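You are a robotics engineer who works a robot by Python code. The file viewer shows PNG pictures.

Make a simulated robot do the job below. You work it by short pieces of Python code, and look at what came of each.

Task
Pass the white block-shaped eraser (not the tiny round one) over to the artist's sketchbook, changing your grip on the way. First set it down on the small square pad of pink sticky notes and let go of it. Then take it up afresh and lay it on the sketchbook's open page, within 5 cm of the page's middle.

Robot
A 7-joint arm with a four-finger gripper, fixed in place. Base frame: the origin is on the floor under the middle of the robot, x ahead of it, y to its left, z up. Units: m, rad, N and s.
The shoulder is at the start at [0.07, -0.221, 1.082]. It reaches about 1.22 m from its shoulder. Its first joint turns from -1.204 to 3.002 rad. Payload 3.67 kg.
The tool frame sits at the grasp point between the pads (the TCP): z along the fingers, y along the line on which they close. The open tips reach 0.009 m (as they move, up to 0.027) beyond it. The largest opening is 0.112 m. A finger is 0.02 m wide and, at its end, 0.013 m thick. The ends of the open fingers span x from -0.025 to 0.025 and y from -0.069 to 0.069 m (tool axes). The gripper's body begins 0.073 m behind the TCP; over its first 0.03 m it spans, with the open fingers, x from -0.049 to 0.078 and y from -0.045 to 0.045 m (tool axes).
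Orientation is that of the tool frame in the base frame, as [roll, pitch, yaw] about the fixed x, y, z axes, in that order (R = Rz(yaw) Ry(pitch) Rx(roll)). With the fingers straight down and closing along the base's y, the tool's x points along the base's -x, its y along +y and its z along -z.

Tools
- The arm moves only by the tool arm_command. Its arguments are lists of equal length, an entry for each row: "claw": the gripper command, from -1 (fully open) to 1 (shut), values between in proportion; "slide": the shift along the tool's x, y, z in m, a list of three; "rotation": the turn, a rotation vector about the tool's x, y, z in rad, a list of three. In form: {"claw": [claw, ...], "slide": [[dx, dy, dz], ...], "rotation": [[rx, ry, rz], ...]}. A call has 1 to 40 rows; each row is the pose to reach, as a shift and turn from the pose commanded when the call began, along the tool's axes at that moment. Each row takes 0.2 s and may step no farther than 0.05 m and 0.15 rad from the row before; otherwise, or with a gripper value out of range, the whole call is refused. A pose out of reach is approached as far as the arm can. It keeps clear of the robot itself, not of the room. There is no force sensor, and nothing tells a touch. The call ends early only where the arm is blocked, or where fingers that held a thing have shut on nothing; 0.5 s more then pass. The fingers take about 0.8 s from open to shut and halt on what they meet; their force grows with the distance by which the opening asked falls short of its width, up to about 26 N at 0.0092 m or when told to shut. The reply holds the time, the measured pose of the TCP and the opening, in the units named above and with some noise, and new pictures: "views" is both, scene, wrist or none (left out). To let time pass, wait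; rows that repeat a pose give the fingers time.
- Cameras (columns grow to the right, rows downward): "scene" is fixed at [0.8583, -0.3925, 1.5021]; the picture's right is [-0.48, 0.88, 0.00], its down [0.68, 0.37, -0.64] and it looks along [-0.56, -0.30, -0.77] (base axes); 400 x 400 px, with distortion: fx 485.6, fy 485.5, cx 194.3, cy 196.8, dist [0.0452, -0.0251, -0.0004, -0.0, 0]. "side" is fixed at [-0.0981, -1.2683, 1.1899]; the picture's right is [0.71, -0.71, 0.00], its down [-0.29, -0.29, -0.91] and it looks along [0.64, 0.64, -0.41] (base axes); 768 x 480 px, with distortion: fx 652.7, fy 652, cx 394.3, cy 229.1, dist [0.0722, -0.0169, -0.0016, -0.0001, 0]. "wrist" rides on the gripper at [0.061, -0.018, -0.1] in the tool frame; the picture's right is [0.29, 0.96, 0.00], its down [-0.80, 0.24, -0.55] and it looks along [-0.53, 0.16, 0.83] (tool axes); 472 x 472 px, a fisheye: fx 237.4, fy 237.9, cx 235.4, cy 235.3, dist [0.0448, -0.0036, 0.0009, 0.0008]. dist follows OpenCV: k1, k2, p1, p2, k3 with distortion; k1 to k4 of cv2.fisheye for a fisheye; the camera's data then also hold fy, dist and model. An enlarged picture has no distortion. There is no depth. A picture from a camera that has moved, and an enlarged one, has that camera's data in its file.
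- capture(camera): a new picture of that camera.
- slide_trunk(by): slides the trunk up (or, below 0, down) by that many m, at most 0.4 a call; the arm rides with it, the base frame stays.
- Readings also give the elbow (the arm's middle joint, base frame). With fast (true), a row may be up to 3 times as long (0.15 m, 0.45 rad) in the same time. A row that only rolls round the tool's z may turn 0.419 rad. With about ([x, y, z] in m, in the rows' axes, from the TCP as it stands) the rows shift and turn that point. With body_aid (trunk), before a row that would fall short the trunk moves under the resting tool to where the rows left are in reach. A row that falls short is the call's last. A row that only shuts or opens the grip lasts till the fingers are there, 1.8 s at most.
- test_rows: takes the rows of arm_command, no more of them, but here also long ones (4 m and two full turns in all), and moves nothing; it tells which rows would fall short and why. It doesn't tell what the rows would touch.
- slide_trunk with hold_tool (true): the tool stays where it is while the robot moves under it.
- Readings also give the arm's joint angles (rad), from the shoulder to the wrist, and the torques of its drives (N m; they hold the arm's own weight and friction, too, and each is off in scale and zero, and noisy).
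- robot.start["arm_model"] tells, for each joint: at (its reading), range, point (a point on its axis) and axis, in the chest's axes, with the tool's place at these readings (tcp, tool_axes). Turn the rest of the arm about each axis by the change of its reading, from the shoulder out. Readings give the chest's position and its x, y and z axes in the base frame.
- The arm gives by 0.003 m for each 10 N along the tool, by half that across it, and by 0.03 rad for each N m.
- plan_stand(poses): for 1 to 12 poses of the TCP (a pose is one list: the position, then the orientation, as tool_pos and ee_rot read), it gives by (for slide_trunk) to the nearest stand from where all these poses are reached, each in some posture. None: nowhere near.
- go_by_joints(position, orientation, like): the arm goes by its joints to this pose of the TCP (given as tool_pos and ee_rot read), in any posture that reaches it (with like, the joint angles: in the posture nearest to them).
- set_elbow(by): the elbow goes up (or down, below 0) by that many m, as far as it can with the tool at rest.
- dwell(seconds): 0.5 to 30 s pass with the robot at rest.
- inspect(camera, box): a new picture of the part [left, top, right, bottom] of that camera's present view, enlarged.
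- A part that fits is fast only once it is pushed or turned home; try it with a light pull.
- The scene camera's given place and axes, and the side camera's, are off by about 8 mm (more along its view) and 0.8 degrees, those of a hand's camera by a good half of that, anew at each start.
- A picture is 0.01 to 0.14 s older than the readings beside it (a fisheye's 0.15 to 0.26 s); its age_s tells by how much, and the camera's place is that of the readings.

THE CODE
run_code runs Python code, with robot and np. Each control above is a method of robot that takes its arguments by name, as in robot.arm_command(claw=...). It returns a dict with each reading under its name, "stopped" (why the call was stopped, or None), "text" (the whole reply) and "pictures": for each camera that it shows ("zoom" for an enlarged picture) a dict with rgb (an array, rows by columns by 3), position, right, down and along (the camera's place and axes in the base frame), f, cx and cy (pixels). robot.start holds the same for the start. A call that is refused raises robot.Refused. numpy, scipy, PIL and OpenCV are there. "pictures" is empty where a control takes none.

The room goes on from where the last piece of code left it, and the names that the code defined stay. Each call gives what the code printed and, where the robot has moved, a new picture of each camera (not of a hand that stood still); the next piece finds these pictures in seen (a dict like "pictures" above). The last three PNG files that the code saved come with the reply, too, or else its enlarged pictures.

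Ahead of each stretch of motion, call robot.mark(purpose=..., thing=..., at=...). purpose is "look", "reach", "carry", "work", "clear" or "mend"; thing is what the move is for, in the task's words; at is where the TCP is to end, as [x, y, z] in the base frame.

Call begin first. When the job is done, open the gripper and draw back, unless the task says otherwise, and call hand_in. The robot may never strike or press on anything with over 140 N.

Request:
begin()

```text
The code runs in /workdir/runs/start0.
time_s: 0.0
tool_pos: [0.3841, -0.5372, 0.9987]
ee_rot: [-3.141, -0.001, -3.141]
gripper_width: 0.112
joint angles: [2.335, -0.291, -1.281, 2.327, -2.133, 1.087, 1.36]
joint torques: [41.18, 0.55, -6.93, -6.32, 0.39, -0.18, 0.21]
elbow: [0.4419, -0.1075, 1.4255]
trunk travel left (down, up): [-0.53, 0.31]
chest position: [-0.0007, -0.0007, 1.0829]
chest axes: [[1.0, 0.0002, -0.0001], [-0.0002, 1.0, 0.0003], [0.0001, -0.0003, 1.0]]
at 0 s; pictures: scene, wrist, side
```

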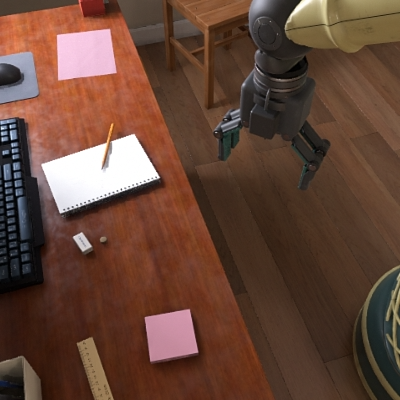

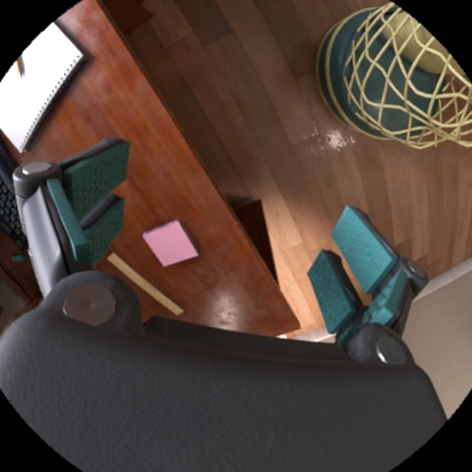

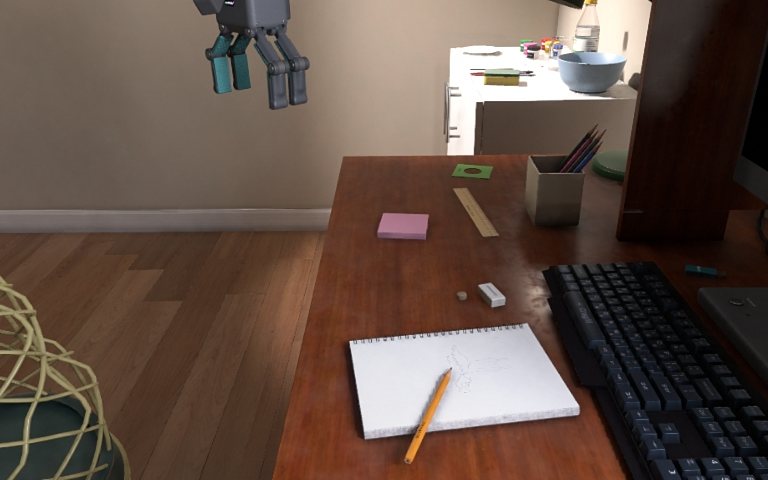

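```python
print(robot.start.keys())
for k,v in robot.start.items():
    if k!='pictures': print(k, v)
for k,p in robot.start['pictures'].items():
    print(k, {a:(b if a!='rgb' else b.shape) for a,b in p.items()})
z1=robot.inspect(camera='scene', box=[55,210,125,280])
z2=robot.inspect(camera='side', box=[440,260,530,330])
z3=robot.inspect(camera='side', box=[330,300,600,480])
for z in (z1,z2,z3):
    print(z['text'])
    print({a:(b if a!='rgb' else b.shape) for a,b in z['pictures']['zoom'].items()})
```

```text
dict_keys(['stopped', 'text', 'time_s', 'tool_pos', 'ee_rot', 'gripper_width', 'joint angles', 'joint torques', 'elbow', 'trunk travel left (down, up)', 'chest position', 'chest axes', 'pictures', 'arm_model'])
stopped None
text time_s: 0.0
tool_pos: [0.3841, -0.5372, 0.9987]
ee_rot: [-3.141, -0.001, -3.141]
gripper_width: 0.112
joint angles: [2.335, -0.291, -1.281, 2.327, -2.133, 1.087, 1.36]
joint torques: [41.18, 0.55, -6.93, -6.32, 0.39, -0.18, 0.21]
elbow: [0.4419, -0.1075, 1.4255]
trunk travel left (down, up): [-0.53, 0.31]
chest position: [-0.0007, -0.0007, 1.0829]
chest axes: [[1.0, 0.0002, -0.0001], [-0.0002, 1.0, 0.0003], [0.0001, -0.0003, 1.0]]
time_s 0.0
tool_pos [0.3841, -0.5372, 0.9987]
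ee_rot [-3.141, -0.001, -3.141]
gripper_width 0.112
joint angles [2.335, -0.291, -1.281, 2.327, -2.133, 1.087, 1.36]
joint torques [41.18, 0.55, -6.93, -6.32, 0.39, -0.18, 0.21]
elbow [0.4419, -0.1075, 1.4255]
trunk travel left (down, up) [-0.53, 0.31]
chest position [-0.0007, -0.0007, 1.0829]
chest axes [[1.0, 0.0002, -0.0001], [-0.0002, 1.0, 0.0003], [0.0001, -0.0003, 1.0]]
arm_model {'at': [2.33508, -0.29217, -1.28125, 2.32617, -2.13367, 1.08664, 1.36048], 'range': [[-1.15192, 2.96706], [-0.40143, 2.56563], [-2.56563, 2.56563], [0.03491, 2.51327], [-2.86234, 2.86234], [-2.00713, 2.00713], [-3.00197, 3.00197]], 'point': [[0.0698, -0.1358, 0.0001], [0.0698, -0.2211, 0.0002], [0.1777, -0.1762, 0.1035], [0.4438, -0.1048, 0.3442], [0.4437, -0.2531, 0.2901], [0.3833, -0.5357, 0.1383], [0.3833, -0.5357, 0.0833]], 'axis': [[0.0, -1.0, 0.0003], [0.6921, -0.0002, -0.7218], [0.6912, 0.2882, 0.6627], [0.604, 0.2731, -0.7488], [-0.185, -0.8657, -0.465], [0.9779, -0.209, 0.0], [-0.0001, -0.0005, -1.0]], 'slides': [False, False, False, False, False, False, False], 'tcp': [0.3833, -0.5358, -0.0832], 'tool_axes': [[-1.0, 0.0001, 0.0001], [0.0001, 1.0, -0.0005], [-0.0001, -0.0005, -1.0]]}
scene {'position': array([ 0.8583, -0.3925,  1.5021]), 'right': array([-0.4763,  0.8793,  0.    ]), 'down': array([ 0.6763,  0.3663, -0.6391]), 'along': array([-0.562 , -0.3044, -0.7691]), 'f': 485.6, 'cx': 194.3, 'cy': 196.8, 'fy': 485.5, 'dist': array([ 0.0452, -0.0251, -0.0004, -0.    ,  0.    ]), 'model': 'radial', 'age_s': 0.033, 'rgb': (400, 400, 3)}
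wrist {'position': array([ 0.3208, -0.5544,  1.0968]), 'right': array([-2.878e-01,  9.577e-01,  4.000e-04]), 'down': array([0.7974, 0.2395, 0.5539]), 'along': array([ 0.5303,  0.1597, -0.8327]), 'f': 237.4, 'cx': 235.4, 'cy': 235.3, 'fy': 237.9, 'dist': array([ 0.0448, -0.0036,  0.0009,  0.0008]), 'model': 'fisheye', 'age_s': 0.221, 'rgb': (472, 472, 3)}
side {'position': array([-0.0981, -1.2683,  1.1899]), 'right': array([ 0.7072, -0.707 ,  0.    ]), 'down': array([-0.2929, -0.2929, -0.9102]), 'along': array([ 0.6435,  0.6437, -0.4142]), 'f': 652.7, 'cx': 394.3, 'cy': 229.1, 'fy': 652.0, 'dist': array([ 0.0722, -0.0169, -0.0016, -0.0001,  0.    ]), 'model': 'radial', 'age_s': 0.022, 'rgb': (480, 768, 3)}
5.72 times; it has an f, cx and cy of its own
{'position': array([ 0.8583, -0.3925,  1.5021]), 'right': array([-0.4763,  0.8793,  0.    ]), 'down': array([ 0.6763,  0.3663, -0.6391]), 'along': array([-0.562 , -0.3044, -0.7691]), 'f': 2778.7, 'cx': 794.9, 'cy': -75.3, 'age_s': 0.033, 'rgb': (400, 400, 3)}
6.85 times; it has an f, cx and cy of its own
{'position': array([-0.0981, -1.2683,  1.1899]), 'right': array([ 0.7072, -0.707 ,  0.    ]), 'down': array([-0.2929, -0.2929, -0.9102]), 'along': array([ 0.6435,  0.6437, -0.4142]), 'f': 4473.4, 'cx': -236.1, 'cy': -211.5, 'age_s': 0.022, 'rgb': (480, 768, 3)}
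2.69 times; it has an f, cx and cy of its own
{'position': array([-0.0981, -1.2683,  1.1899]), 'right': array([ 0.7072, -0.707 ,  0.    ]), 'down': array([-0.2929, -0.2929, -0.9102]), 'along': array([ 0.6435,  0.6437, -0.4142]), 'f': 1755.9, 'cx': 195.6, 'cy': -189.9, 'age_s': 0.022, 'rgb': (480, 768, 3)}
at 0 s; pictures: 002_zoom.png, 003_zoom.png, 004_zoom.png
```

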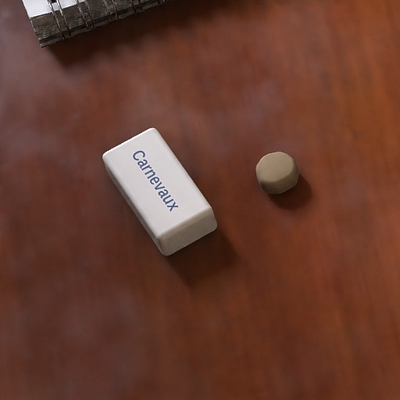

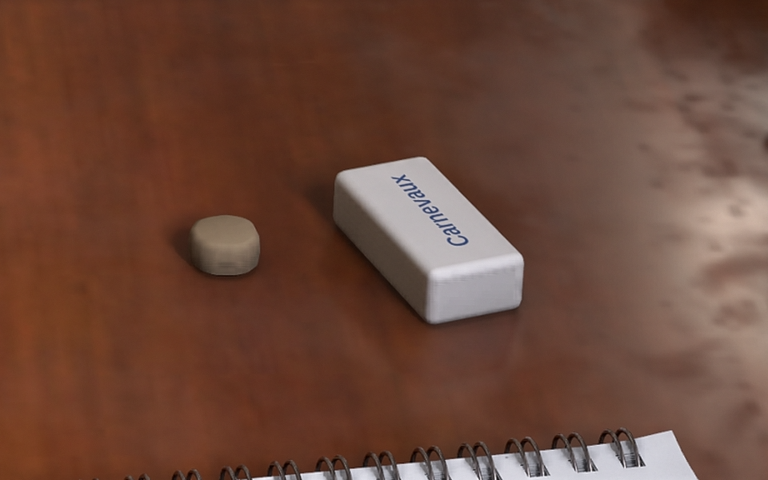

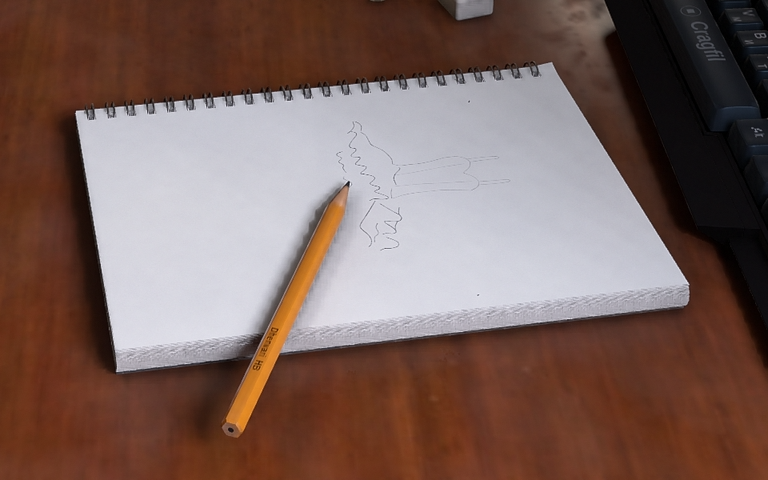

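```python
z4=robot.inspect(camera='scene', box=[35,105,175,245])
z5=robot.inspect(camera='scene', box=[135,298,210,373])
z6=robot.inspect(camera='side', box=[355,195,455,257])
```

```text
at 0 s; pictures: 005_zoom.png, 006_zoom.png, 007_zoom.png
```

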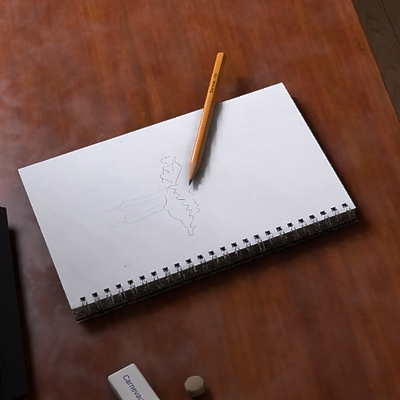

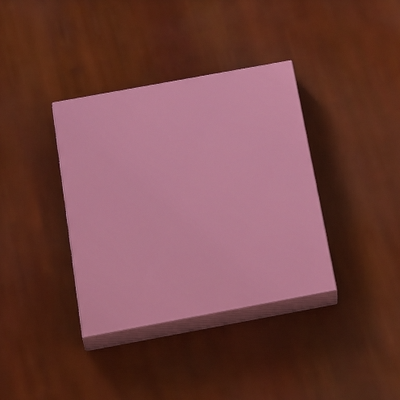

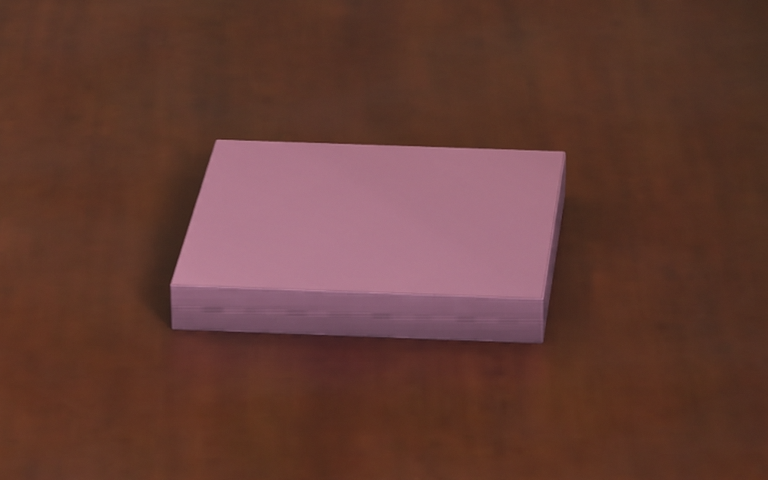

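```python
import cv2
from scipy.spatial.transform import Rotation as Rot
def ray(p,uv):
    u,v=uv
    if 'dist' in p and p.get('model')=='fisheye':
        K=np.array([[p['f'],0,p['cx']],[0,p['fy'],p['cy']],[0,0,1]])
        x,y=cv2.fisheye.undistortPoints(np.array([[[u,v]]],float),K,np.array(p['dist']))[0,0]
    elif 'dist' in p:
        K=np.array([[p['f'],0,p['cx']],[0,p['fy'],p['cy']],[0,0,1]])
        x,y=cv2.undistortPoints(np.array([[[u,v]]],float),K,np.array(p['dist']))[0,0]
    else:
        x=(u-p['cx'])/p['f'];y=(v-p['cy'])/p['f']
    d=p['along']+x*p['right']+y*p['down']
    return np.array(p['position']),d/np.linalg.norm(d)
def tri(*rs):
    A=np.zeros((3,3));b=np.zeros(3)
    for o,d in rs:
        M=np.eye(3)-np.outer(d,d);A+=M;b+=M@o
    X=np.linalg.solve(A,b)
    return X,[np.linalg.norm(np.cross(X-o,d)) for o,d in rs]
def onz(r,z):
    o,d=r;return o+d*(z-o[2])/d[2]
Z=lambda z:z['pictures']['zoom']
pairs={
'padTL':(z5,(52,102),z6,(544,299)),'padTR':(z5,(291,60),z6,(171,285)),'padBR':(z5,(337,290),z6,(216,140)),'padBL':(z5,(82,337),z6,(566,152)),
'bkTL':(z4,(18,169),z3,(689,284)),'bkTR':(z4,(282,83),z3,(115,350)),'bkBR':(z4,(355,207),z3,(76,111)),'bkBL':(z4,(73,309),z3,(551,63)),
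'erTL':(z1,(102,154),z2,(524,255)),'erTR':(z1,(154,126),z2,(428,272)),'erBR':(z1,(212,207),z2,(335,173)),'erBL':(z1,(158,239),z2,(424,155)),
'round':(z1,(275,167),z2,(224,229)),'ptip':(z4,(190,185),z3,(349,182)),'pend':(z4,(221,54),z3,(232,429))}
P={}
for k,(a,u,b,v) in pairs.items():
    X,e=tri(ray(Z(a),u),ray(Z(b),v));P[k]=X
    print(k,X.round(4),np.round(e,4))
for n in('pad','bk','er'):
    c=[P[n+s] for s in('TL','TR','BR','BL')]
    print(n,np.mean(c,0).round(4),[round(np.linalg.norm(c[i]-c[(i+1)%4]),4) for i in range(4)],[round(np.degrees(np.arctan2(*(c[(i+1)%4]-c[i])[1::-1])),1) for i in range(4)])
z7=robot.inspect(camera='wrist', box=[125,200,215,290])
z8=robot.inspect(camera='scene', box=[200,80,340,220])
z9=robot.inspect(camera='side', box=[170,0,370,125])
```

```text
padTL [ 0.5865 -0.6416  0.7603] [0.0083 0.0083]
padTR [ 0.539  -0.5826  0.7604] [0.0075 0.0075]
padBR [ 0.5974 -0.5353  0.7609] [0.0077 0.0077]
padBL [ 0.6449 -0.5946  0.7609] [0.0083 0.0083]
bkTL [ 0.3932 -1.0224  0.7575] [0.0098 0.0098]
bkTR [ 0.2229 -0.897   0.7567] [0.0068 0.0068]
bkBR [ 0.3097 -0.778   0.7595] [0.0068 0.0068]
bkBL [ 0.48   -0.9014  0.7603] [0.0096 0.0096]
erTL [ 0.5134 -0.8462  0.7597] [0.0092 0.0092]
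erTR [ 0.4962 -0.8374  0.7598] [0.0087 0.0087]
erBR [ 0.5135 -0.8015  0.76  ] [0.0088 0.0088]
erBL [ 0.5314 -0.8095  0.7599] [0.0087 0.0087]
round [ 0.4887 -0.7949  0.7552] [0.0084 0.0084]
ptip [ 0.3498 -0.8956  0.7617] [0.0084 0.0084]
pend [ 0.2211 -0.9558  0.7608] [0.0073 0.0073]
pad [ 0.5919 -0.5885  0.7606] [np.float64(0.0758), np.float64(0.0751), np.float64(0.0759), np.float64(0.075)] [np.float64(128.8), np.float64(39.0), np.float64(-51.3), np.float64(-141.2)]
bk [ 0.3514 -0.8997  0.7585] [np.float64(0.2115), np.float64(0.1473), np.float64(0.2103), np.float64(0.1489)] [np.float64(143.6), np.float64(53.9), np.float64(-35.9), np.float64(-125.7)]
er [ 0.5136 -0.8236  0.7599] [np.float64(0.0193), np.float64(0.0398), np.float64(0.0196), np.float64(0.0408)] [np.float64(152.9), np.float64(64.3), np.float64(-24.2), np.float64(-116.1)]
at 0 s; pictures: 008_zoom.png, 009_zoom.png, 010_zoom.png
```

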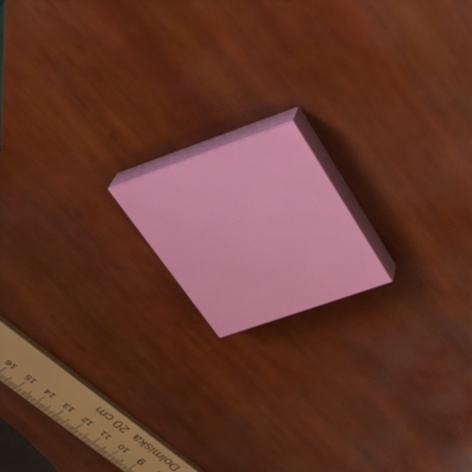

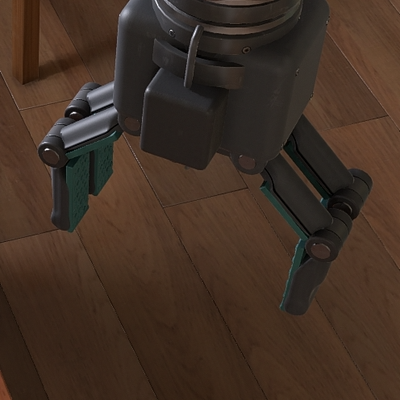

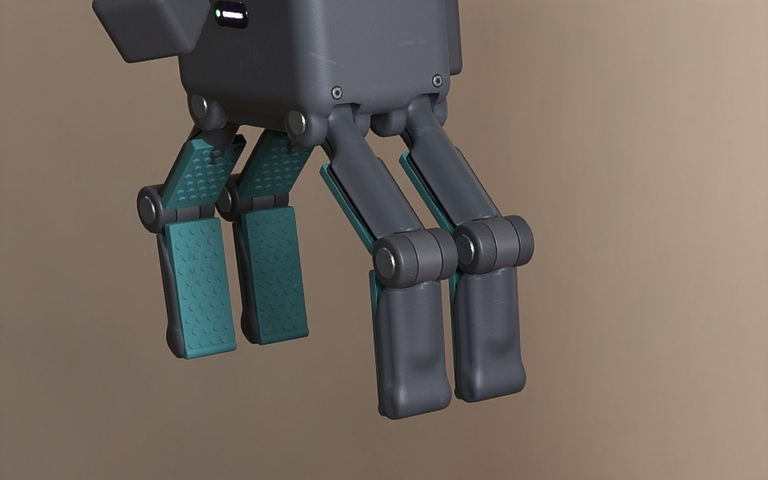

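```python
za=robot.inspect(camera='wrist', box=[10,125,160,275])
zb=robot.inspect(camera='wrist', box=[290,195,440,345])
zc=robot.inspect(camera='wrist', box=[0,10,150,160])
def toolR(r): return Rot.from_euler('xyz',r['ee_rot']).as_matrix()
R0=toolR(robot.start);p0=np.array(robot.start['tool_pos'])
def onplane_tool(r,axis,val,R=R0,p=p0):
    o,d=r;o=R.T@(o-p);d=R.T@d
    return o+d*(val-o[axis])/d[axis]
for n,uv in dict(baseM=(296,124),midM=(385,262),baseP=(198,107),midP=(146,208),tipP=(187,358),tipM=(379,412)).items():
    print(n,onplane_tool(ray(Z(z9),uv),0,0.026).round(4))
for n,uv in dict(baseM=(132,125),midM=(51,156),baseP=(247,163),midP=(320,250),tipP=(279,307),tipM=(73,231)).items():
    print(n,onplane_tool(ray(Z(z8),uv),0,-0.026).round(4))
print({a:(b if a!='rgb' else b.shape) for a,b in Z(za).items()})
```

```text
baseM [ 0.026  -0.0232 -0.0778]
midM [ 0.026  -0.0662 -0.0406]
baseP [ 0.026   0.0341 -0.0777]
midP [ 0.026   0.0751 -0.0402]
tipP [0.026  0.0588 0.0094]
tipM [ 0.026  -0.0564  0.0083]
baseM [-0.026  -0.0221 -0.0809]
midM [-0.026  -0.0615 -0.0444]
baseP [-0.026   0.033  -0.0823]
midP [-0.026   0.0735 -0.0471]
tipP [-0.026   0.0619 -0.0015]
tipM [-0.026  -0.0473  0.0004]
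{'position': array([ 0.3208, -0.5544,  1.0968]), 'right': array([-2.878e-01,  9.577e-01,  4.000e-04]), 'down': array([0.7974, 0.2395, 0.5539]), 'along': array([ 0.5303,  0.1597, -0.8327]), 'f': 425.8, 'cx': 612.1, 'cy': 335.9, 'age_s': 0.221, 'rgb': (472, 472, 3)}
at 0 s; pictures: 011_zoom.png, 012_zoom.png, 013_zoom.png
```

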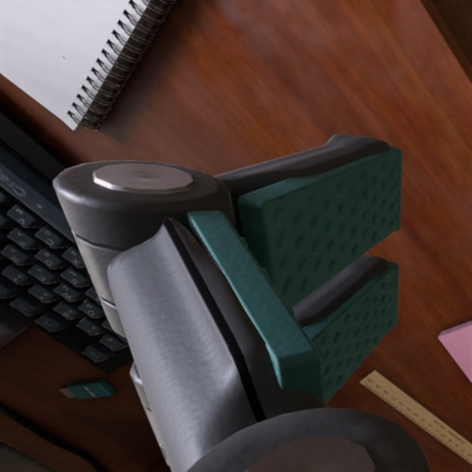

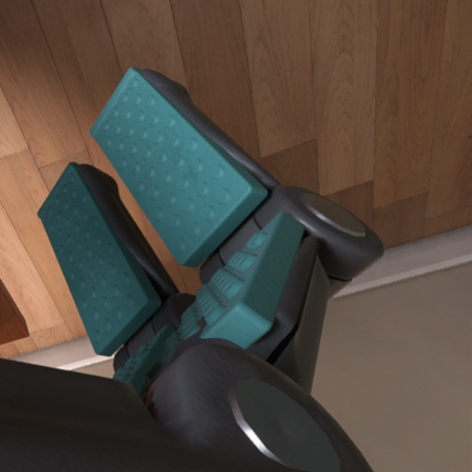

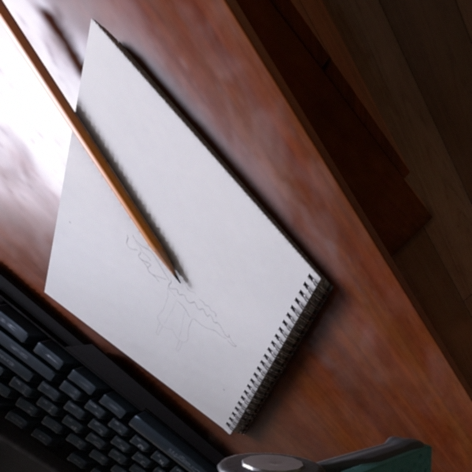

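```python
from scipy.optimize import least_squares
def camM(p): return np.stack([p['right'],p['down'],p['along']],1)
obs=[]  # (cam, picture, toolR, toolp, name, uv)
def add(cam,pic,rd,d):
    for n,uv in d.items():
        o,dr=ray(pic,uv);M=camM(pic);dc=np.linalg.solve(M,dr);dc/=np.linalg.norm(dc)
        obs.append(dict(cam=cam,o=o,M=M,dc=dc,R=toolR(rd),p=np.array(rd['tool_pos']),n=n,sig=max(1.2/pic['f'],0.0004)))
S=robot.start
for k,(a,u,b,v) in pairs.items():
    add('scene',Z(a),S,{k:u});add('side',Z(b),S,{k:v})
add('wrist',Z(z7),S,dict(padTL=(108,188),padTR=(294,120),padBR=(392,281),padBL=(220,338)))
add('wrist',Z(zc),S,dict(bkTR=(93,18),bkTL=(44,292),bkBL=(228,433),bkBR=(323,279),ptip=(181,283)))
add('wrist',Z(za),S,dict(tM0=(402,149),tM1=(400,229),tM2=(398,263),tM3=(397,322),jmMp=(143,177)))
add('wrist',Z(zb),S,dict(tP0=(131,68),tP1=(90,132),tP2=(72,163),tP3=(38,214),jmPp=(333,214)))
add('side',Z(z9),S,dict(tP0=(187,358),tP1=(236,349),tP2=(260,343),tP3=(309,336),tM0=(379,413),jbMp=(296,124),jmMp=(385,262),jbPp=(198,107),jmPp=(146,208)))
add('scene',Z(z8),S,dict(jbMm=(132,125),jmMm=(51,156),jbPm=(247,163),jmPm=(320,250)))
cams=['scene','side','wrist']
def toolpt(n,g):
    if n[0]=='t':
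        s=1 if n[1]=='P' else -1
        return np.array([[g[6],g[7],-g[7],-g[6]][int(n[2])],s*0.056,g[8]])
    s=1 if n[2]=='P' else -1;sx=1 if n[3]=='p' else -1
    q=g[0:3] if n[1]=='b' else g[3:6]
    return np.array([sx*q[0],s*q[1],q[2]])
g0=np.array([0.026,0.028,-0.078,0.026,0.070,-0.041,0.0245,0.0055,0.0085]);gs=np.array([.004]*6+[.0007,.0007,.0007])
def istool(n): return n[0]=='j' or n[:2] in('tM','tP')
def solve(verbose=True):
    names=sorted({o['n'] for o in obs if not istool(o['n'])})
    x0=np.concatenate([np.zeros(18),g0]+[P[n] for n in names])
    def res(x):
        C={c:x[6*i:6*i+6] for i,c in enumerate(cams)};g=x[18:27];X={n:x[27+3*i:30+3*i] for i,n in enumerate(names)}
        r=[]
        for o in obs:
            W=o['p']+o['R']@toolpt(o['n'],g) if istool(o['n']) else X[o['n']]
            c=C[o['cam']];v=Rot.from_rotvec(c[3:]).inv().apply(np.linalg.solve(o['M'],W-o['o'])-c[:3]);v/=np.linalg.norm(v)
            r.append((v-o['dc'])/o['sig'])
        for c in cams:
            k=0.6 if c=='wrist' else 1
            r.append(C[c][:3]/(k*np.array([.005,.005,.008])));r.append(C[c][3:]/(k*0.009))
        r.append((g-g0)/gs)
        for n in('pad','bk','er'):
            zz=np.array([X[n+s][2] for s in('TL','TR','BR','BL')]);r.append((zz-zz.mean())/0.0007)
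        return np.concatenate(r)
    s=least_squares(res,x0,loss='soft_l1',x_scale=0.01)
    x=s.x;cov=np.linalg.inv(s.jac.T@s.jac);sd=np.sqrt(np.diag(cov))
    C={c:x[6*i:6*i+6] for i,c in enumerate(cams)};X={n:x[27+3*i:30+3*i] for i,n in enumerate(names)}
    if verbose:
        for c in cams: print(c,C[c].round(4))
        print(x[18:27].round(4))
        for i,n in enumerate(names): print(n,X[n].round(4),sd[27+3*i:30+3*i].round(4))
        rr=np.linalg.norm(s.fun[:3*len(obs)].reshape(-1,3),axis=1)
        print([(o['cam'],o['n'],round(float(a),1)) for o,a in zip(obs,rr) if a>1.8], rr.mean())
        for n in('pad','bk','er'):
            c=[X[n+s] for s in('TL','TR','BR','BL')]
            print(n,np.mean(c,0).round(4),[round(float(np.linalg.norm(c[i]-c[(i+1)%4])),4) for i in range(4)],[round(float(np.degrees(np.arctan2(*(c[(i+1)%4]-c[i])[1::-1]))),1) for i in range(4)])
    return C,X
C,X=solve()
def cray(cam,pic,uv):
    o,d=ray(pic,uv);M=camM(pic);c=C[cam]
    d=M@Rot.from_rotvec(c[3:]).apply(np.linalg.solve(M,d))
    return o+M@c[:3],d/np.linalg.norm(d)
def below(r,W):
    o,d=r;t=np.dot(W[:2]-o[:2],d[:2])/np.dot(d[:2],d[:2]);return (o+t*d)
print('table at eraser',below(cray('side',Z(z2),(428,325)),X['erTR']),below(cray('side',Z(z2),(522,307)),X['erTL']))
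print('table at pad',below(cray('side',Z(z6),(172,329)),X['padTR']),below(cray('side',Z(z6),(543,343)),X['padTL']))
print('table at bk',below(cray('side',Z(z3),(116,374)),X['bkTR']),below(cray('side',Z(z3),(688,307)),X['bkTL']))
```

```text
scene [-0.002   0.002  -0.0023  0.0015 -0.0082  0.0134]
side [-0.003  -0.0035  0.0195 -0.0008 -0.001   0.0077]
wrist [ 0.0002  0.0055  0.0052  0.0022  0.0001 -0.0055]
[ 0.0264  0.0278 -0.0769  0.0261  0.0684 -0.0402  0.0245  0.005   0.0085]
bkBL [ 0.481  -0.9013  0.7661] [0.0015 0.002  0.0018]
bkBR [ 0.313  -0.7794  0.7655] [0.0012 0.0015 0.0017]
bkTL [ 0.3947 -1.0199  0.7655] [0.0016 0.0024 0.0019]
bkTR [ 0.2268 -0.8968  0.7652] [0.0015 0.0019 0.0018]
erBL [ 0.5322 -0.8106  0.7648] [0.0014 0.0016 0.0017]
erBR [ 0.5145 -0.8027  0.7649] [0.0013 0.0016 0.0017]
erTL [ 0.5143 -0.8467  0.765 ] [0.0014 0.0018 0.0017]
erTR [ 0.4972 -0.838   0.7651] [0.0013 0.0017 0.0017]
padBL [ 0.6464 -0.5976  0.7633] [0.0016 0.0011 0.0018]
padBR [ 0.5994 -0.5391  0.7631] [0.0015 0.001  0.0017]
padTL [ 0.5879 -0.6445  0.7632] [0.0014 0.0011 0.0017]
padTR [ 0.541  -0.586   0.7631] [0.0012 0.0009 0.0017]
pend [ 0.2249 -0.9545  0.7697] [0.0017 0.0021 0.0021]
ptip [ 0.352  -0.8956  0.7686] [0.0014 0.0019 0.0018]
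round [ 0.4899 -0.7962  0.7603] [0.0013 0.0015 0.0017]
[] 0.42032553626343355
pad [ 0.5937 -0.5918  0.7632] [0.075, 0.0749, 0.0751, 0.075] [128.7, 38.7, -51.2, -141.3]
bk [ 0.3539 -0.8993  0.7656] [0.2082, 0.1457, 0.2075, 0.1466] [143.8, 53.7, -36.0, -126.0]
er [ 0.5145 -0.8245  0.765 ] [0.0192, 0.0393, 0.0194, 0.0403] [153.1, 63.9, -23.9, -116.4]
table at eraser [ 0.49744826 -0.8383951   0.7539177 ] [ 0.51449256 -0.84704642  0.75400925]
table at pad [ 0.5410833  -0.58604101  0.75343451] [ 0.58792113 -0.6445273   0.7535928 ]
table at bk [ 0.22685208 -0.89688169  0.7544772 ] [ 0.39506871 -1.02056544  0.75518692]
at 0 s; pictures: none, as the robot has not moved
```

```python
from scipy.interpolate import PchipInterpolator
def Rphi(deg):
    a=np.radians(deg);y=np.array([np.cos(a),np.sin(a),0]);z=np.array([0,0,-1.]);return np.stack([np.cross(y,z),y,z],1)
cmd=dict(p=np.array(S['tool_pos']),phi=90.,claw=-1.)
clawof=lambda w:1-2*w/0.112
def mkrows(ps,phis,claws):
    R=Rphi(cmd['phi'])
    return dict(claw=[float(c) for c in claws],slide=[(R.T@(np.array(p)-cmd['p'])).tolist() for p in ps],rotation=[[0.,0.,float(-np.radians(f-cmd['phi']))] for f in phis])
def go(ps,phis,claws,**k):
    r=robot.arm_command(**mkrows(ps,phis,claws),**k)
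    cmd.update(p=np.array(ps[-1],float),phi=float(phis[-1]),claw=float(claws[-1]))
    print(r['text'],'\nstopped',r['stopped'],'cmd',cmd);return r
def ease(n):
    t=np.arange(1,n+1)/n;return t*t*(3-2*t)
def bez(pts,s):
    pts=np.array(pts,float);t=np.linspace(0,1,400)[:,None,None];q=np.repeat(pts[None],400,0)
    while q.shape[1]>1:q=q[:,:-1]*(1-t)+q[:,1:]*t
    q=q[:,0];L=np.r_[0,np.cumsum(np.linalg.norm(np.diff(q,axis=0),axis=1))]
    return np.stack([np.interp(s*L[-1],L,q[:,i]) for i in range(3)],1)
ctr=lambda n:np.mean([X[n+s] for s in('TL','TR','BR','BL')],0)
e=ctr('er');goal=np.array([e[0],e[1],0.825])
s=ease(14);ps=bez([cmd['p'],[e[0],e[1],0.95],goal],s);ph=90+(63.8-90)*s;cl=-1+(clawof(0.064)+1)*s
print(np.linalg.norm(np.diff(ps,axis=0),axis=1).max())
t=robot.test_rows(**mkrows(ps,ph,cl));print(t['text'])
poses=[list(p)+list(Rot.from_matrix(Rphi(f)).as_euler('xyz')) for p,f in [((e[0],e[1],0.782),64),((0.594,-0.592,0.79),64),((0.594,-0.592,0.79),154),((0.375,-0.878,0.795),135)]]
print(robot.plan_stand(poses=[[float(a) for a in p] for p in poses])['text'])
```

```text
0.04109851542340574
every row is in reach
by: 0.0
at 0 s; pictures: scene, wrist, side
```

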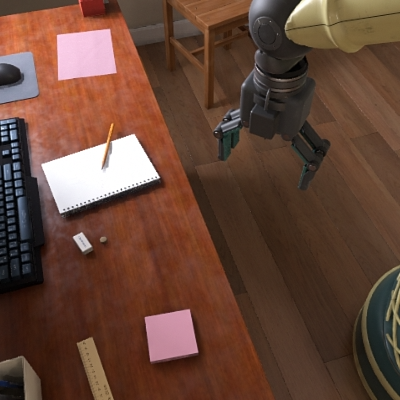

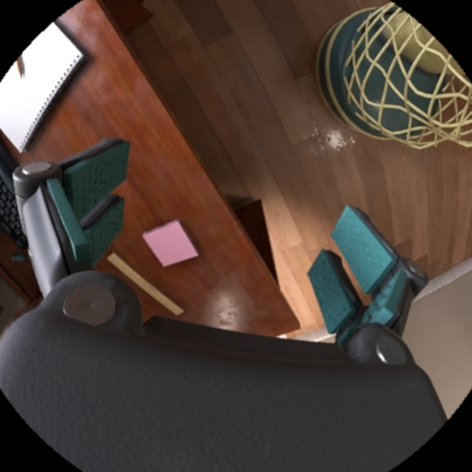

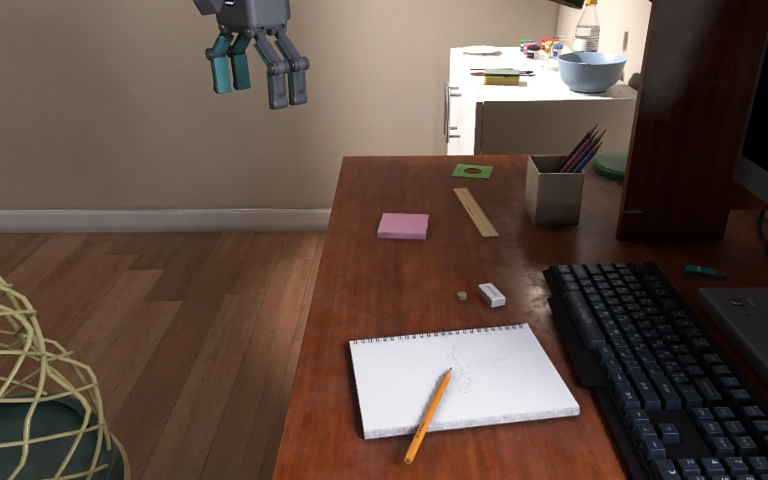

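```python
robot.mark(purpose='reach',thing='white block-shaped eraser',at=[float(e[0]),float(e[1]),0.783])
r1=go(ps,ph,cl)
y1=robot.inspect(camera='wrist',box=[140,110,340,310])
y2=robot.inspect(camera='side',box=[420,215,570,315])
y3=robot.inspect(camera='scene',box=[25,170,125,270])
```

```text
time_s: 4.2
tool_pos: [0.5135, -0.8235, 0.8241]
ee_rot: [3.14, 0.001, 2.685]
gripper_width: 0.063
joint angles: [1.951, 0.262, -1.18, 1.604, -1.963, 1.1, 1.902]
joint torques: [53.56, -6.81, -10.97, -6.21, 0.06, -0.1, 0.14]
elbow: [0.5343, -0.387, 1.2533]
joints allow a turn about the tool's z of: [1.047, -5.411]
trunk travel left (down, up): [-0.53, 0.31]
chest position: [-0.0006, -0.0011, 1.0825]
chest axes: [[1.0, 0.0, -0.0003], [0.0, 1.0, 0.0008], [0.0003, -0.0008, 1.0]] 
stopped None cmd {'p': array([ 0.5145402 , -0.82451222,  0.825     ]), 'phi': 63.8, 'claw': -0.1428571428571428}
at 4 s; pictures: scene, wrist, side, 018_zoom.png, 019_zoom.png, 020_zoom.png
```

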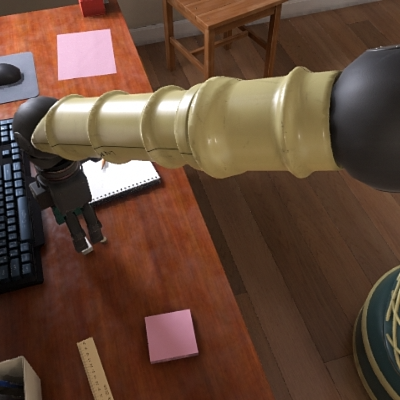

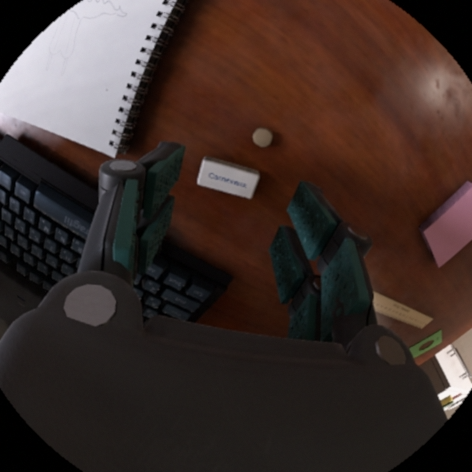

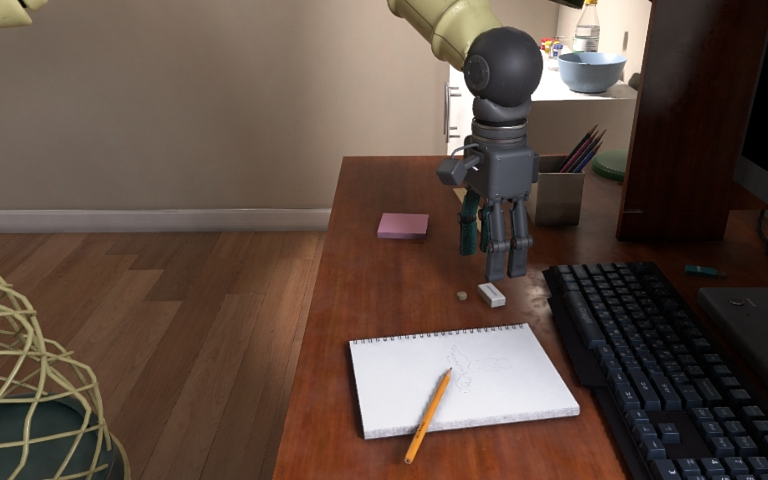

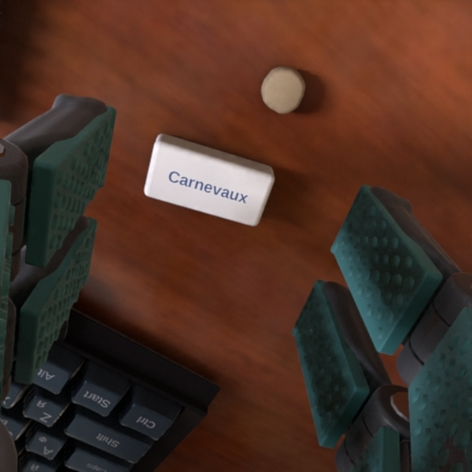

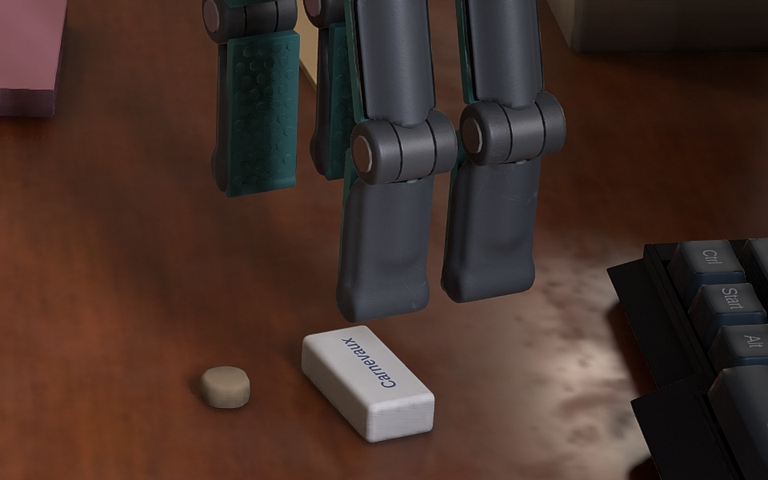

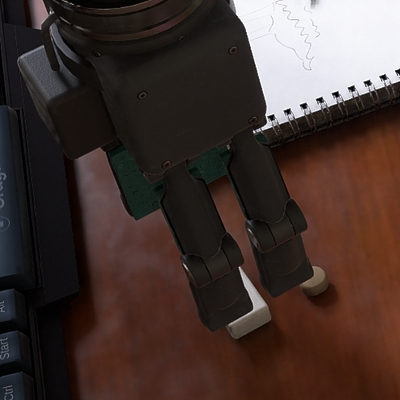

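```python
_tp=toolpt
def toolpt(n,g):
    if '@' not in n: return _tp(n,g)
    m,w=n.split('@');w=float(w);q=_tp(m,g).copy()
    if m[:2]=='jb': return q
    dy=g[4]-g[1];dz=g[5]-g[2];L=np.hypot(dy,dz);sh=(w-0.112)/2
    q[1]+=np.sign(q[1])*sh;q[2]+=np.sqrt(L*L-(dy+sh)**2)-dz
    return q
add('wrist',Z(y1),r1,{'erTR':(155,140),'erTL':(144,195),'erBL':(257,227),'erBR':(276,176),'round':(283,91),
 'tM0@.0635':(115,107),'tM1@.0635':(105,183),'tM2@.0635':(97,220),'tM3@.0635':(89,275),'tP0@.0635':(364,186),'tP1@.0635':(331,249),'tP2@.0635':(318,281),'tP3@.0635':(292,330)})
add('side',Z(y2),r1,{'tP0@.0635':(229,196),'tP1@.0635':(296,186),'tP2@.0635':(329,180),'jmMp@.0635':(362,154),'jmPp@.0635':(210,16)})
add('wrist',seen['wrist'],r1,dict(bkBL=(114,157),padTL=(423,232),padBL=(439,266)))
C,X=solve()
R1=toolR(r1);p1=np.array(r1['tool_pos'])
for n in('erTL','erTR','erBR','erBL','round'): print(n,(R1.T@(X[n]-p1)).round(4))
print('table at eraser',below(cray('side',Z(z2),(428,325)),X['erTR']),below(cray('side',Z(z2),(522,307)),X['erTL']))
print('table at pad',below(cray('side',Z(z6),(172,329)),X['padTR']),below(cray('side',Z(z6),(543,343)),X['padTL']))
for a,b in(((364,186),(229,196)),((331,249),(296,186)),((318,281),(329,180))):
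    W,er=tri(cray('wrist',Z(y1),a),cray('side',Z(y2),b));print(W.round(4),(R1.T@(W-p1)).round(4),np.round(er,4))
```

```text
scene [-0.0035  0.0055 -0.0069  0.0066 -0.0071  0.0137]
side [-0.0024 -0.0076  0.0118 -0.0081 -0.0012  0.0116]
wrist [ 0.0017  0.0056  0.0043  0.0094 -0.0034 -0.0043]
[ 0.0267  0.029  -0.0779  0.0266  0.0683 -0.0405  0.0246  0.0051  0.0085]
bkBL [ 0.4793 -0.9049  0.7648] [0.0007 0.0006 0.001 ]
bkBR [ 0.3103 -0.7816  0.7646] [0.0007 0.0009 0.0011]
bkTL [ 0.3924 -1.0241  0.7646] [0.0009 0.0007 0.0011]
bkTR [ 0.2236 -0.8995  0.7648] [0.0008 0.001  0.0012]
erBL [ 0.5314 -0.8136  0.7626] [0.0006 0.0004 0.0009]
erBR [ 0.5137 -0.8053  0.7628] [0.0005 0.0004 0.001 ]
erTL [ 0.5131 -0.85    0.763 ] [0.0005 0.0004 0.0009]
erTR [ 0.496  -0.8414  0.7631] [0.0005 0.0005 0.0009]
padBL [ 0.6463 -0.5991  0.7595] [0.0009 0.0006 0.001 ]
padBR [ 0.599  -0.54    0.7595] [0.0009 0.0006 0.001 ]
padTL [ 0.5873 -0.6462  0.7599] [0.0007 0.0005 0.001 ]
padTR [ 0.5401 -0.5871  0.7599] [0.0007 0.0006 0.001 ]
pend [ 0.2216 -0.9577  0.7697] [0.001  0.0011 0.0014]
ptip [ 0.3495 -0.8987  0.7678] [0.0008 0.0008 0.0012]
round [ 0.4887 -0.7991  0.7582] [0.0005 0.0005 0.0009]
[('side', 'erTR', 1.9), ('wrist', 'tM0', 4.2), ('wrist', 'tM1', 2.9), ('wrist', 'tM2', 3.3), ('wrist', 'tM3', 3.3), ('wrist', 'jmMp', 2.2), ('wrist', 'tP0', 4.2), ('wrist', 'tP1', 4.6), ('wrist', 'tP2', 4.9), ('wrist', 'tP3', 3.5), ('wrist', 'jmPp', 2.8), ('side', 'jbPp', 2.2), ('scene', 'jbMm', 2.0), ('wrist', 'erTR', 2.5), ('wrist', 'erTL', 1.9), ('wrist', 'round', 2.0), ('wrist', 'tM0@.0635', 6.6), ('wrist', 'tM1@.0635', 4.2), ('wrist', 'tM2@.0635', 6.1), ('wrist', 'tM3@.0635', 1.9), ('wrist', 'tP0@.0635', 5.5), ('wrist', 'tP1@.0635', 5.0), ('wrist', 'tP2@.0635', 5.5), ('wrist', 'tP3@.0635', 4.1), ('side', 'jmMp@.0635',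 4.1)] 1.6215468557661645
pad [ 0.5931 -0.5931  0.7597] [0.0756, 0.0755, 0.0757, 0.0755] [128.6, 38.7, -51.3, -141.4]
bk [ 0.3514 -0.9025  0.7647] [0.2098, 0.1464, 0.2092, 0.1474] [143.6, 53.7, -36.1, -126.1]
er [ 0.5135 -0.8276  0.7629] [0.0192, 0.0403, 0.0196, 0.0408] [153.5, 64.0, -25.1, -116.6]
erTL [-0.0113 -0.024   0.0611]
erTR [ 0.0079 -0.0239  0.0609]
erBR [0.008  0.0163 0.0613]
erBL [-0.0116  0.0167  0.0615]
round [0.0331 0.0108 0.0659]
table at eraser [ 0.49593787 -0.84138419  0.75179801] [ 0.51318357 -0.85007433  0.75172256]
table at pad [ 0.54017988 -0.58721642  0.75036562] [ 0.58727695 -0.64623609  0.75032789]
[ 0.5067 -0.7842  0.8009] [0.0234 0.0322 0.0232] [0.0008 0.0008]
[ 0.5237 -0.7936  0.8011] [0.0041 0.0313 0.0231] [0.0006 0.0006]
[ 0.5334 -0.7976  0.8009] [-0.0064  0.032   0.0233] [0.0008 0.0008]
at 4 s; pictures: none, as the robot has not moved
```

```python
def solve2(verbose=True):
    names=sorted({o['n'] for o in obs if not istool(o['n'])})
    poses=sorted({tuple(o['p']) for o in obs});ws=sorted({o['n'].partition('@')[2] for o in obs if istool(o['n'])})
    n0=27+3*len(names);n1=n0+6*len(poses)
    x0=np.concatenate([np.zeros(18),g0]+[X.get(n,P.get(n)) for n in names]+[np.zeros(6*len(poses)+3*len(ws))])
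    def res(x):
        C={c:x[6*i:6*i+6] for i,c in enumerate(cams)};g=x[18:27];Xx={n:x[27+3*i:30+3*i] for i,n in enumerate(names)}
        D={p:x[n0+6*i:n0+6*i+6] for i,p in enumerate(poses)};F={w:x[n1+3*i:n1+3*i+3] for i,w in enumerate(ws)}
        DR={p:Rot.from_rotvec(D[p][3:]).as_matrix() for p in poses};CR={c:Rot.from_rotvec(C[c][3:]).as_matrix() for c in cams}
        r=[]
        for o in obs:
            k=tuple(o['p']);dR=DR[k];p=o['p']+D[k][:3]
            if istool(o['n']):
                q=toolpt(o['n'],g).copy();f=F[o['n'].partition('@')[2]]
                if o['n'][:2]!='jb': q[1]+=np.sign(q[1])*f[0]+f[2];q[2]+=f[1]
                W=p+dR@o['R']@q
            else: W=Xx[o['n']]
            M,oo=(dR@o['M'],p+dR@(o['o']-o['p'])) if o['cam']=='wrist' else (o['M'],o['o'])
            v=CR[o['cam']].T@(M.T@(W-oo)-C[o['cam']][:3]);v/=np.linalg.norm(v)
            r.append((v-o['dc'])/o['sig'])
        for c in cams:
            k=0.6 if c=='wrist' else 1
            r.append(C[c][:3]/(k*np.array([.005,.005,.010])));r.append(C[c][3:]/(k*0.009))
        r.append((g-g0)/gs)
        for p in poses: r.append(D[p]/np.array([.0006]*3+[.002]*3))
        for w in ws: r.append(F[w]/np.array([.0007,.001 if w else .0003,.0004]))
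        for n in('pad','bk','er'):
            zz=np.array([Xx[n+s][2] for s in('TL','TR','BR','BL')]);r.append((zz-zz.mean())/0.0007)
        return np.concatenate(r)
    s=least_squares(res,x0,loss='soft_l1',x_scale=0.01,max_nfev=60)
    x=s.x;sd=np.sqrt(np.diag(np.linalg.inv(s.jac.T@s.jac)))
    C={c:x[6*i:6*i+6] for i,c in enumerate(cams)};Xx={n:x[27+3*i:30+3*i] for i,n in enumerate(names)}
    for c in cams: print(c,C[c].round(4))
    print(x[18:27].round(4));print(poses,x[n0:n1].round(4).reshape(-1,6));print(ws,x[n1:].round(4))
    for i,n in enumerate(names): print(n,Xx[n].round(4),sd[27+3*i:30+3*i].round(4))
    rr=np.linalg.norm(s.fun[:3*len(obs)].reshape(-1,3),axis=1)
    print([(o['cam'],o['n'],round(float(a),1)) for o,a in zip(obs,rr) if a>1.8], rr.mean())
    for n in('pad','bk','er'):
        c=[Xx[n+s] for s in('TL','TR','BR','BL')]
        print(n,np.mean(c,0).round(4),[round(float(np.linalg.norm(c[i]-c[(i+1)%4])),4) for i in range(4)],[round(float(np.degrees(np.arctan2(*(c[(i+1)%4]-c[i])[1::-1]))),1) for i in range(4)])
    return C,Xx
C,X=solve2()
for n in('erTL','erTR','erBR','erBL','round'): print(n,(R1.T@(X[n]-p1)).round(4))
print('table at eraser',below(cray('side',Z(z2),(428,325)),X['erTR']),below(cray('side',Z(z2),(522,307)),X['erTL']))
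print('table at pad',below(cray('side',Z(z6),(172,329)),X['padTR']),below(cray('side',Z(z6),(543,343)),X['padTL']))
print('table at bk',below(cray('side',Z(z3),(116,374)),X['bkTR']),below(cray('side',Z(z3),(688,307)),X['bkTL']))
for a,b in(((364,186),(229,196)),((331,249),(296,186)),((318,281),(329,180))):
    W,er=tri(cray('wrist',Z(y1),a),cray('side',Z(y2),b));print(W.round(4),(R1.T@(W-p1)).round(4),np.round(er,4))
for pic,rd in((S['pictures']['wrist'],S),(Z(za),S),(Z(y1),r1),(seen['wrist'],r1)):
    print(toolR(rd).T@(pic['position']-rd['tool_pos']), toolR(rd).T@pic['along'])
```

```text
scene [-0.0016  0.0056 -0.0064  0.0078 -0.0101  0.0159]
side [-0.003  -0.0064  0.0131 -0.0045  0.0003  0.0061]
wrist [ 0.0009  0.0056  0.0039  0.0047 -0.0016 -0.005 ]
[ 0.0267  0.028  -0.0774  0.0264  0.0687 -0.0403  0.0245  0.0051  0.0085]
[(np.float64(0.3841), np.float64(-0.5372), np.float64(0.9987)), (np.float64(0.5135), np.float64(-0.8235), np.float64(0.8241))] [[-0.0002 -0.0003  0.0007 -0.0031 -0.0001 -0.0009]
 [ 0.0002  0.0002 -0.0007  0.0033 -0.0009  0.0005]]
['', '.0635'] [ 0.0006  0.0001  0.0003 -0.0006 -0.005  -0.0015]
bkBL [ 0.4801 -0.9049  0.7673] [0.001  0.0011 0.0016]
bkBR [ 0.311  -0.7827  0.7667] [0.001  0.0011 0.0015]
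bkTL [ 0.3931 -1.0242  0.7673] [0.0012 0.0013 0.0017]
bkTR [ 0.2243 -0.9007  0.767 ] [0.0012 0.0013 0.0016]
erBL [ 0.5315 -0.8139  0.7654] [0.0008 0.0008 0.0015]
erBR [ 0.5139 -0.8058  0.7656] [0.0008 0.0008 0.0014]
erTL [ 0.5135 -0.8502  0.7658] [0.0008 0.0009 0.0015]
erTR [ 0.4962 -0.8417  0.766 ] [0.0008 0.0009 0.0015]
padBL [ 0.6467 -0.5997  0.7626] [0.0011 0.001  0.0016]
padBR [ 0.5995 -0.5408  0.7624] [0.001  0.0011 0.0015]
padTL [ 0.5878 -0.6468  0.7628] [0.0009 0.0009 0.0015]
padTR [ 0.5407 -0.5879  0.7626] [0.0009 0.0009 0.0015]
pend [ 0.2222 -0.9587  0.772 ] [0.0013 0.0014 0.0019]
ptip [ 0.3502 -0.8994  0.7701] [0.0011 0.0012 0.0016]
round [ 0.489  -0.7996  0.7609] [0.0008 0.0009 0.0014]
[('wrist', 'tM0', 2.3), ('scene', 'jmPm', 1.9), ('wrist', 'round', 1.9), ('wrist', 'tM0@.0635', 3.7), ('wrist', 'tM2@.0635', 2.2), ('wrist', 'tM3@.0635', 3.0), ('wrist', 'tP0@.0635', 4.1), ('wrist', 'tP1@.0635', 2.0), ('wrist', 'tP2@.0635', 2.5), ('side', 'jmMp@.0635', 2.5), ('wrist', 'padBL', 1.8)] 0.8383893857634802
pad [ 0.5937 -0.5938  0.7626] [0.0754, 0.0753, 0.0755, 0.0754] [128.6, 38.7, -51.3, -141.3]
bk [ 0.3521 -0.9031  0.7671] [0.2092, 0.1464, 0.2086, 0.1477] [143.8, 53.7, -35.9, -126.1]
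er [ 0.5138 -0.8279  0.7657] [0.0192, 0.0401, 0.0194, 0.0405] [153.9, 63.8, -24.7, -116.4]
erTL [-0.0117 -0.0241  0.0583]
erTR [ 0.0075 -0.0241  0.0581]
erBR [0.0075 0.016  0.0585]
erBL [-0.0119  0.0165  0.0587]
round [0.0325 0.0105 0.0632]
table at eraser [ 0.49639004 -0.84196551  0.75482542] [ 0.51370654 -0.85052873  0.75478535]
table at pad [ 0.54083824 -0.58800088  0.75291408] [ 0.58783129 -0.64686854  0.75328857]
table at bk [ 0.22440955 -0.90074157  0.75619396] [ 0.39339972 -1.02491405  0.75703481]
[ 0.5058 -0.7856  0.8043] [0.0236 0.0306 0.0198] [0.0007 0.0007]
[ 0.5225 -0.7948  0.8046] [0.0045 0.0297 0.0196] [0.0004 0.0004]
[ 0.5322 -0.7988  0.8044] [-0.0058  0.0304  0.0197] [0.0005 0.0005]
[ 0.06340825 -0.01722058 -0.09802645] [-0.53122699  0.15987885  0.83207458]
[ 0.06340825 -0.01722058 -0.09802645] [-0.53122699  0.15987885  0.83207458]
[ 0.06031921 -0.01860189 -0.09909012] [-0.53004327  0.15995442  0.83278627]
[ 0.06031921 -0.01860189 -0.09909012] [-0.53004327  0.15995442  0.83278627]
at 4 s; pictures: none, as the robot has not moved
```

```python
for i in range(3):
    c=robot.capture(camera='wrist');print(c['text'],list(c.keys()),c['pictures']['wrist']['position'])
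off=np.array([0.061,-0.018,-0.1])
print('implied',S['pictures']['wrist']['position']-R0@off, Z(y1)['position']-R1@off)
def fixw():
    for o in obs:
        if o['cam']=='wrist': o['o']=o['p']+o['R']@off
fixw()
C,X=solve2()
for n in('erTL','erTR','erBR','erBL','round'): print(n,(R1.T@(X[n]-p1)).round(4))
print('table at eraser',below(cray('side',Z(z2),(428,325)),X['erTR']),below(cray('side',Z(z2),(522,307)),X['erTL']))
print('table at pad',below(cray('side',Z(z6),(172,329)),X['padTR']),below(cray('side',Z(z6),(543,343)),X['padTL']))
print('table at bk',below(cray('side',Z(z3),(116,374)),X['bkTR']),below(cray('side',Z(z3),(688,307)),X['bkTL']))
def wpic(pic,rd):
    q=dict(pic);q['position']=np.array(rd['tool_pos'])+toolR(rd)@off;return q
for a,b in(((364,186),(229,196)),((331,249),(296,186)),((318,281),(329,180))):
    W,er=tri(cray('wrist',wpic(Z(y1),r1),a),cray('side',Z(y2),b));print(W.round(4),(R1.T@(W-p1)).round(4),np.round(er,4))
```

```text
taken ['stopped', 'text', 'taken', 'pictures'] [ 0.451  -0.8137  0.9231]
taken ['stopped', 'text', 'taken', 'pictures'] [ 0.451  -0.8137  0.9231]
taken ['stopped', 'text', 'taken', 'pictures'] [ 0.451  -0.8137  0.9231]
implied [ 0.38168932 -0.53642318  0.9967284 ] [ 0.51384713 -0.82433949  0.82318984]
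scene [-0.0032  0.003  -0.0058  0.0032 -0.0069  0.0132]
side [-0.0019 -0.0015  0.0127 -0.0013 -0.002   0.0112]
wrist [ 0.0017  0.003   0.0051  0.004  -0.0005 -0.0047]
[ 0.0264  0.028  -0.0774  0.0262  0.0685 -0.0404  0.0246  0.0052  0.0085]
[(np.float64(0.3841), np.float64(-0.5372), np.float64(0.9987)), (np.float64(0.5135), np.float64(-0.8235), np.float64(0.8241))] [[-0.0007 -0.0001 -0.0003  0.001   0.0019 -0.0003]
 [ 0.0005  0.      0.0004  0.0001 -0.0005 -0.0006]]
['', '.0635'] [ 0.0003 -0.     -0.      0.0005  0.0005  0.    ]
bkBL [ 0.4794 -0.9043  0.7636] [0.0011 0.0009 0.0013]
bkBR [ 0.3107 -0.7811  0.7633] [0.0011 0.001  0.0013]
bkTL [ 0.3925 -1.0236  0.763 ] [0.0013 0.0012 0.0014]
bkTR [ 0.2238 -0.8994  0.763 ] [0.0012 0.0012 0.0014]
erBL [ 0.5314 -0.8126  0.7621] [0.001  0.0007 0.0012]
erBR [ 0.5136 -0.8046  0.7622] [0.001  0.0007 0.0012]
erTL [ 0.5132 -0.8492  0.7623] [0.001  0.0007 0.0012]
erTR [ 0.4958 -0.8407  0.7624] [0.001  0.0008 0.0012]
padBL [ 0.6465 -0.5983  0.7605] [0.0012 0.0009 0.0013]
padBR [ 0.5993 -0.5393  0.7605] [0.0011 0.0009 0.0013]
padTL [ 0.5876 -0.6454  0.7606] [0.001  0.0008 0.0012]
padTR [ 0.5405 -0.5865  0.7606] [0.001  0.0008 0.0012]
pend [ 0.2218 -0.9575  0.7676] [0.0013 0.0014 0.0016]
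ptip [ 0.3498 -0.8983  0.7662] [0.0011 0.0011 0.0013]
round [ 0.4885 -0.7984  0.7576] [0.0009 0.0007 0.0012]
[('wrist', 'erBR', 2.3), ('wrist', 'tM3@.0635', 3.0)] 0.6085609081944575
pad [ 0.5934 -0.5924  0.7606] [0.0755, 0.0754, 0.0755, 0.0755] [128.6, 38.7, -51.3, -141.3]
bk [ 0.3516 -0.9021  0.7632] [0.2095, 0.1468, 0.2089, 0.1476] [143.6, 53.7, -36.1, -126.1]
er [ 0.5135 -0.8268  0.7622] [0.0194, 0.0403, 0.0195, 0.0409] [153.9, 63.7, -24.3, -116.4]
erTL [-0.011  -0.0233  0.0618]
erTR [ 0.0084 -0.0234  0.0616]
erBR [0.0083 0.0169 0.0619]
erBL [-0.0112  0.0175  0.0621]
round [0.0335 0.0115 0.0665]
table at eraser [ 0.49596885 -0.84095433  0.75130179] [ 0.51337793 -0.84949424  0.75113702]
table at pad [ 0.54050763 -0.58651552  0.75090499] [ 0.58759634 -0.6454893   0.75083061]
table at bk [ 0.22382086 -0.89942032  0.75225484] [ 0.39281144 -1.02423422  0.75250476]
[ 0.5056 -0.7837  0.8008] [0.0247 0.0322 0.0234] [0.0001 0.0001]
[ 0.5228 -0.7929  0.8006] [0.0052 0.0316 0.0235] [0.0003 0.0003]
[ 0.5327 -0.7968  0.8003] [-0.0054  0.0324  0.0239] [0.0001 0.0001]
at 4 s; pictures: none, as the robot has not moved
```

```python
g1=cmd['p']+Rphi(63.8)@np.array([-0.001,-0.0032,0.0443])
robot.mark(purpose='reach',thing='white block-shaped eraser',at=g1.tolist())
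s=ease(5);ps=bez([cmd['p'],[g1[0],g1[1],0.81],g1],s)
r2=go(ps,[63.8]*5,[cmd['claw']]*5)
y4=robot.inspect(camera='wrist',box=[140,110,340,310])
y5=robot.inspect(camera='side',box=[430,250,560,330])
```

```text
time_s: 5.6
tool_pos: [0.513, -0.826, 0.7841]
ee_rot: [3.129, 0.009, 2.689]
gripper_width: 0.0646
joint angles: [1.909, 0.29, -1.136, 1.588, -1.922, 1.068, 1.88]
joint torques: [47.37, -1.79, -7.23, -4.1, -0.21, -0.96, 0.2]
elbow: [0.5358, -0.4006, 1.2281]
joints allow a turn about the tool's z of: [1.047, -5.411]
trunk travel left (down, up): [-0.53, 0.31]
chest position: [-0.0004, -0.0009, 1.0822]
chest axes: [[1.0, 0.0002, 0.0002], [-0.0002, 1.0, -0.0003], [-0.0002, 0.0003, 1.0]] 
stopped None cmd {'p': array([ 0.51402464, -0.82782495,  0.7807    ]), 'phi': 63.8, 'claw': -0.1428571428571428}
at 6 s; pictures: scene, wrist, side, 026_zoom.png, 027_zoom.png
```

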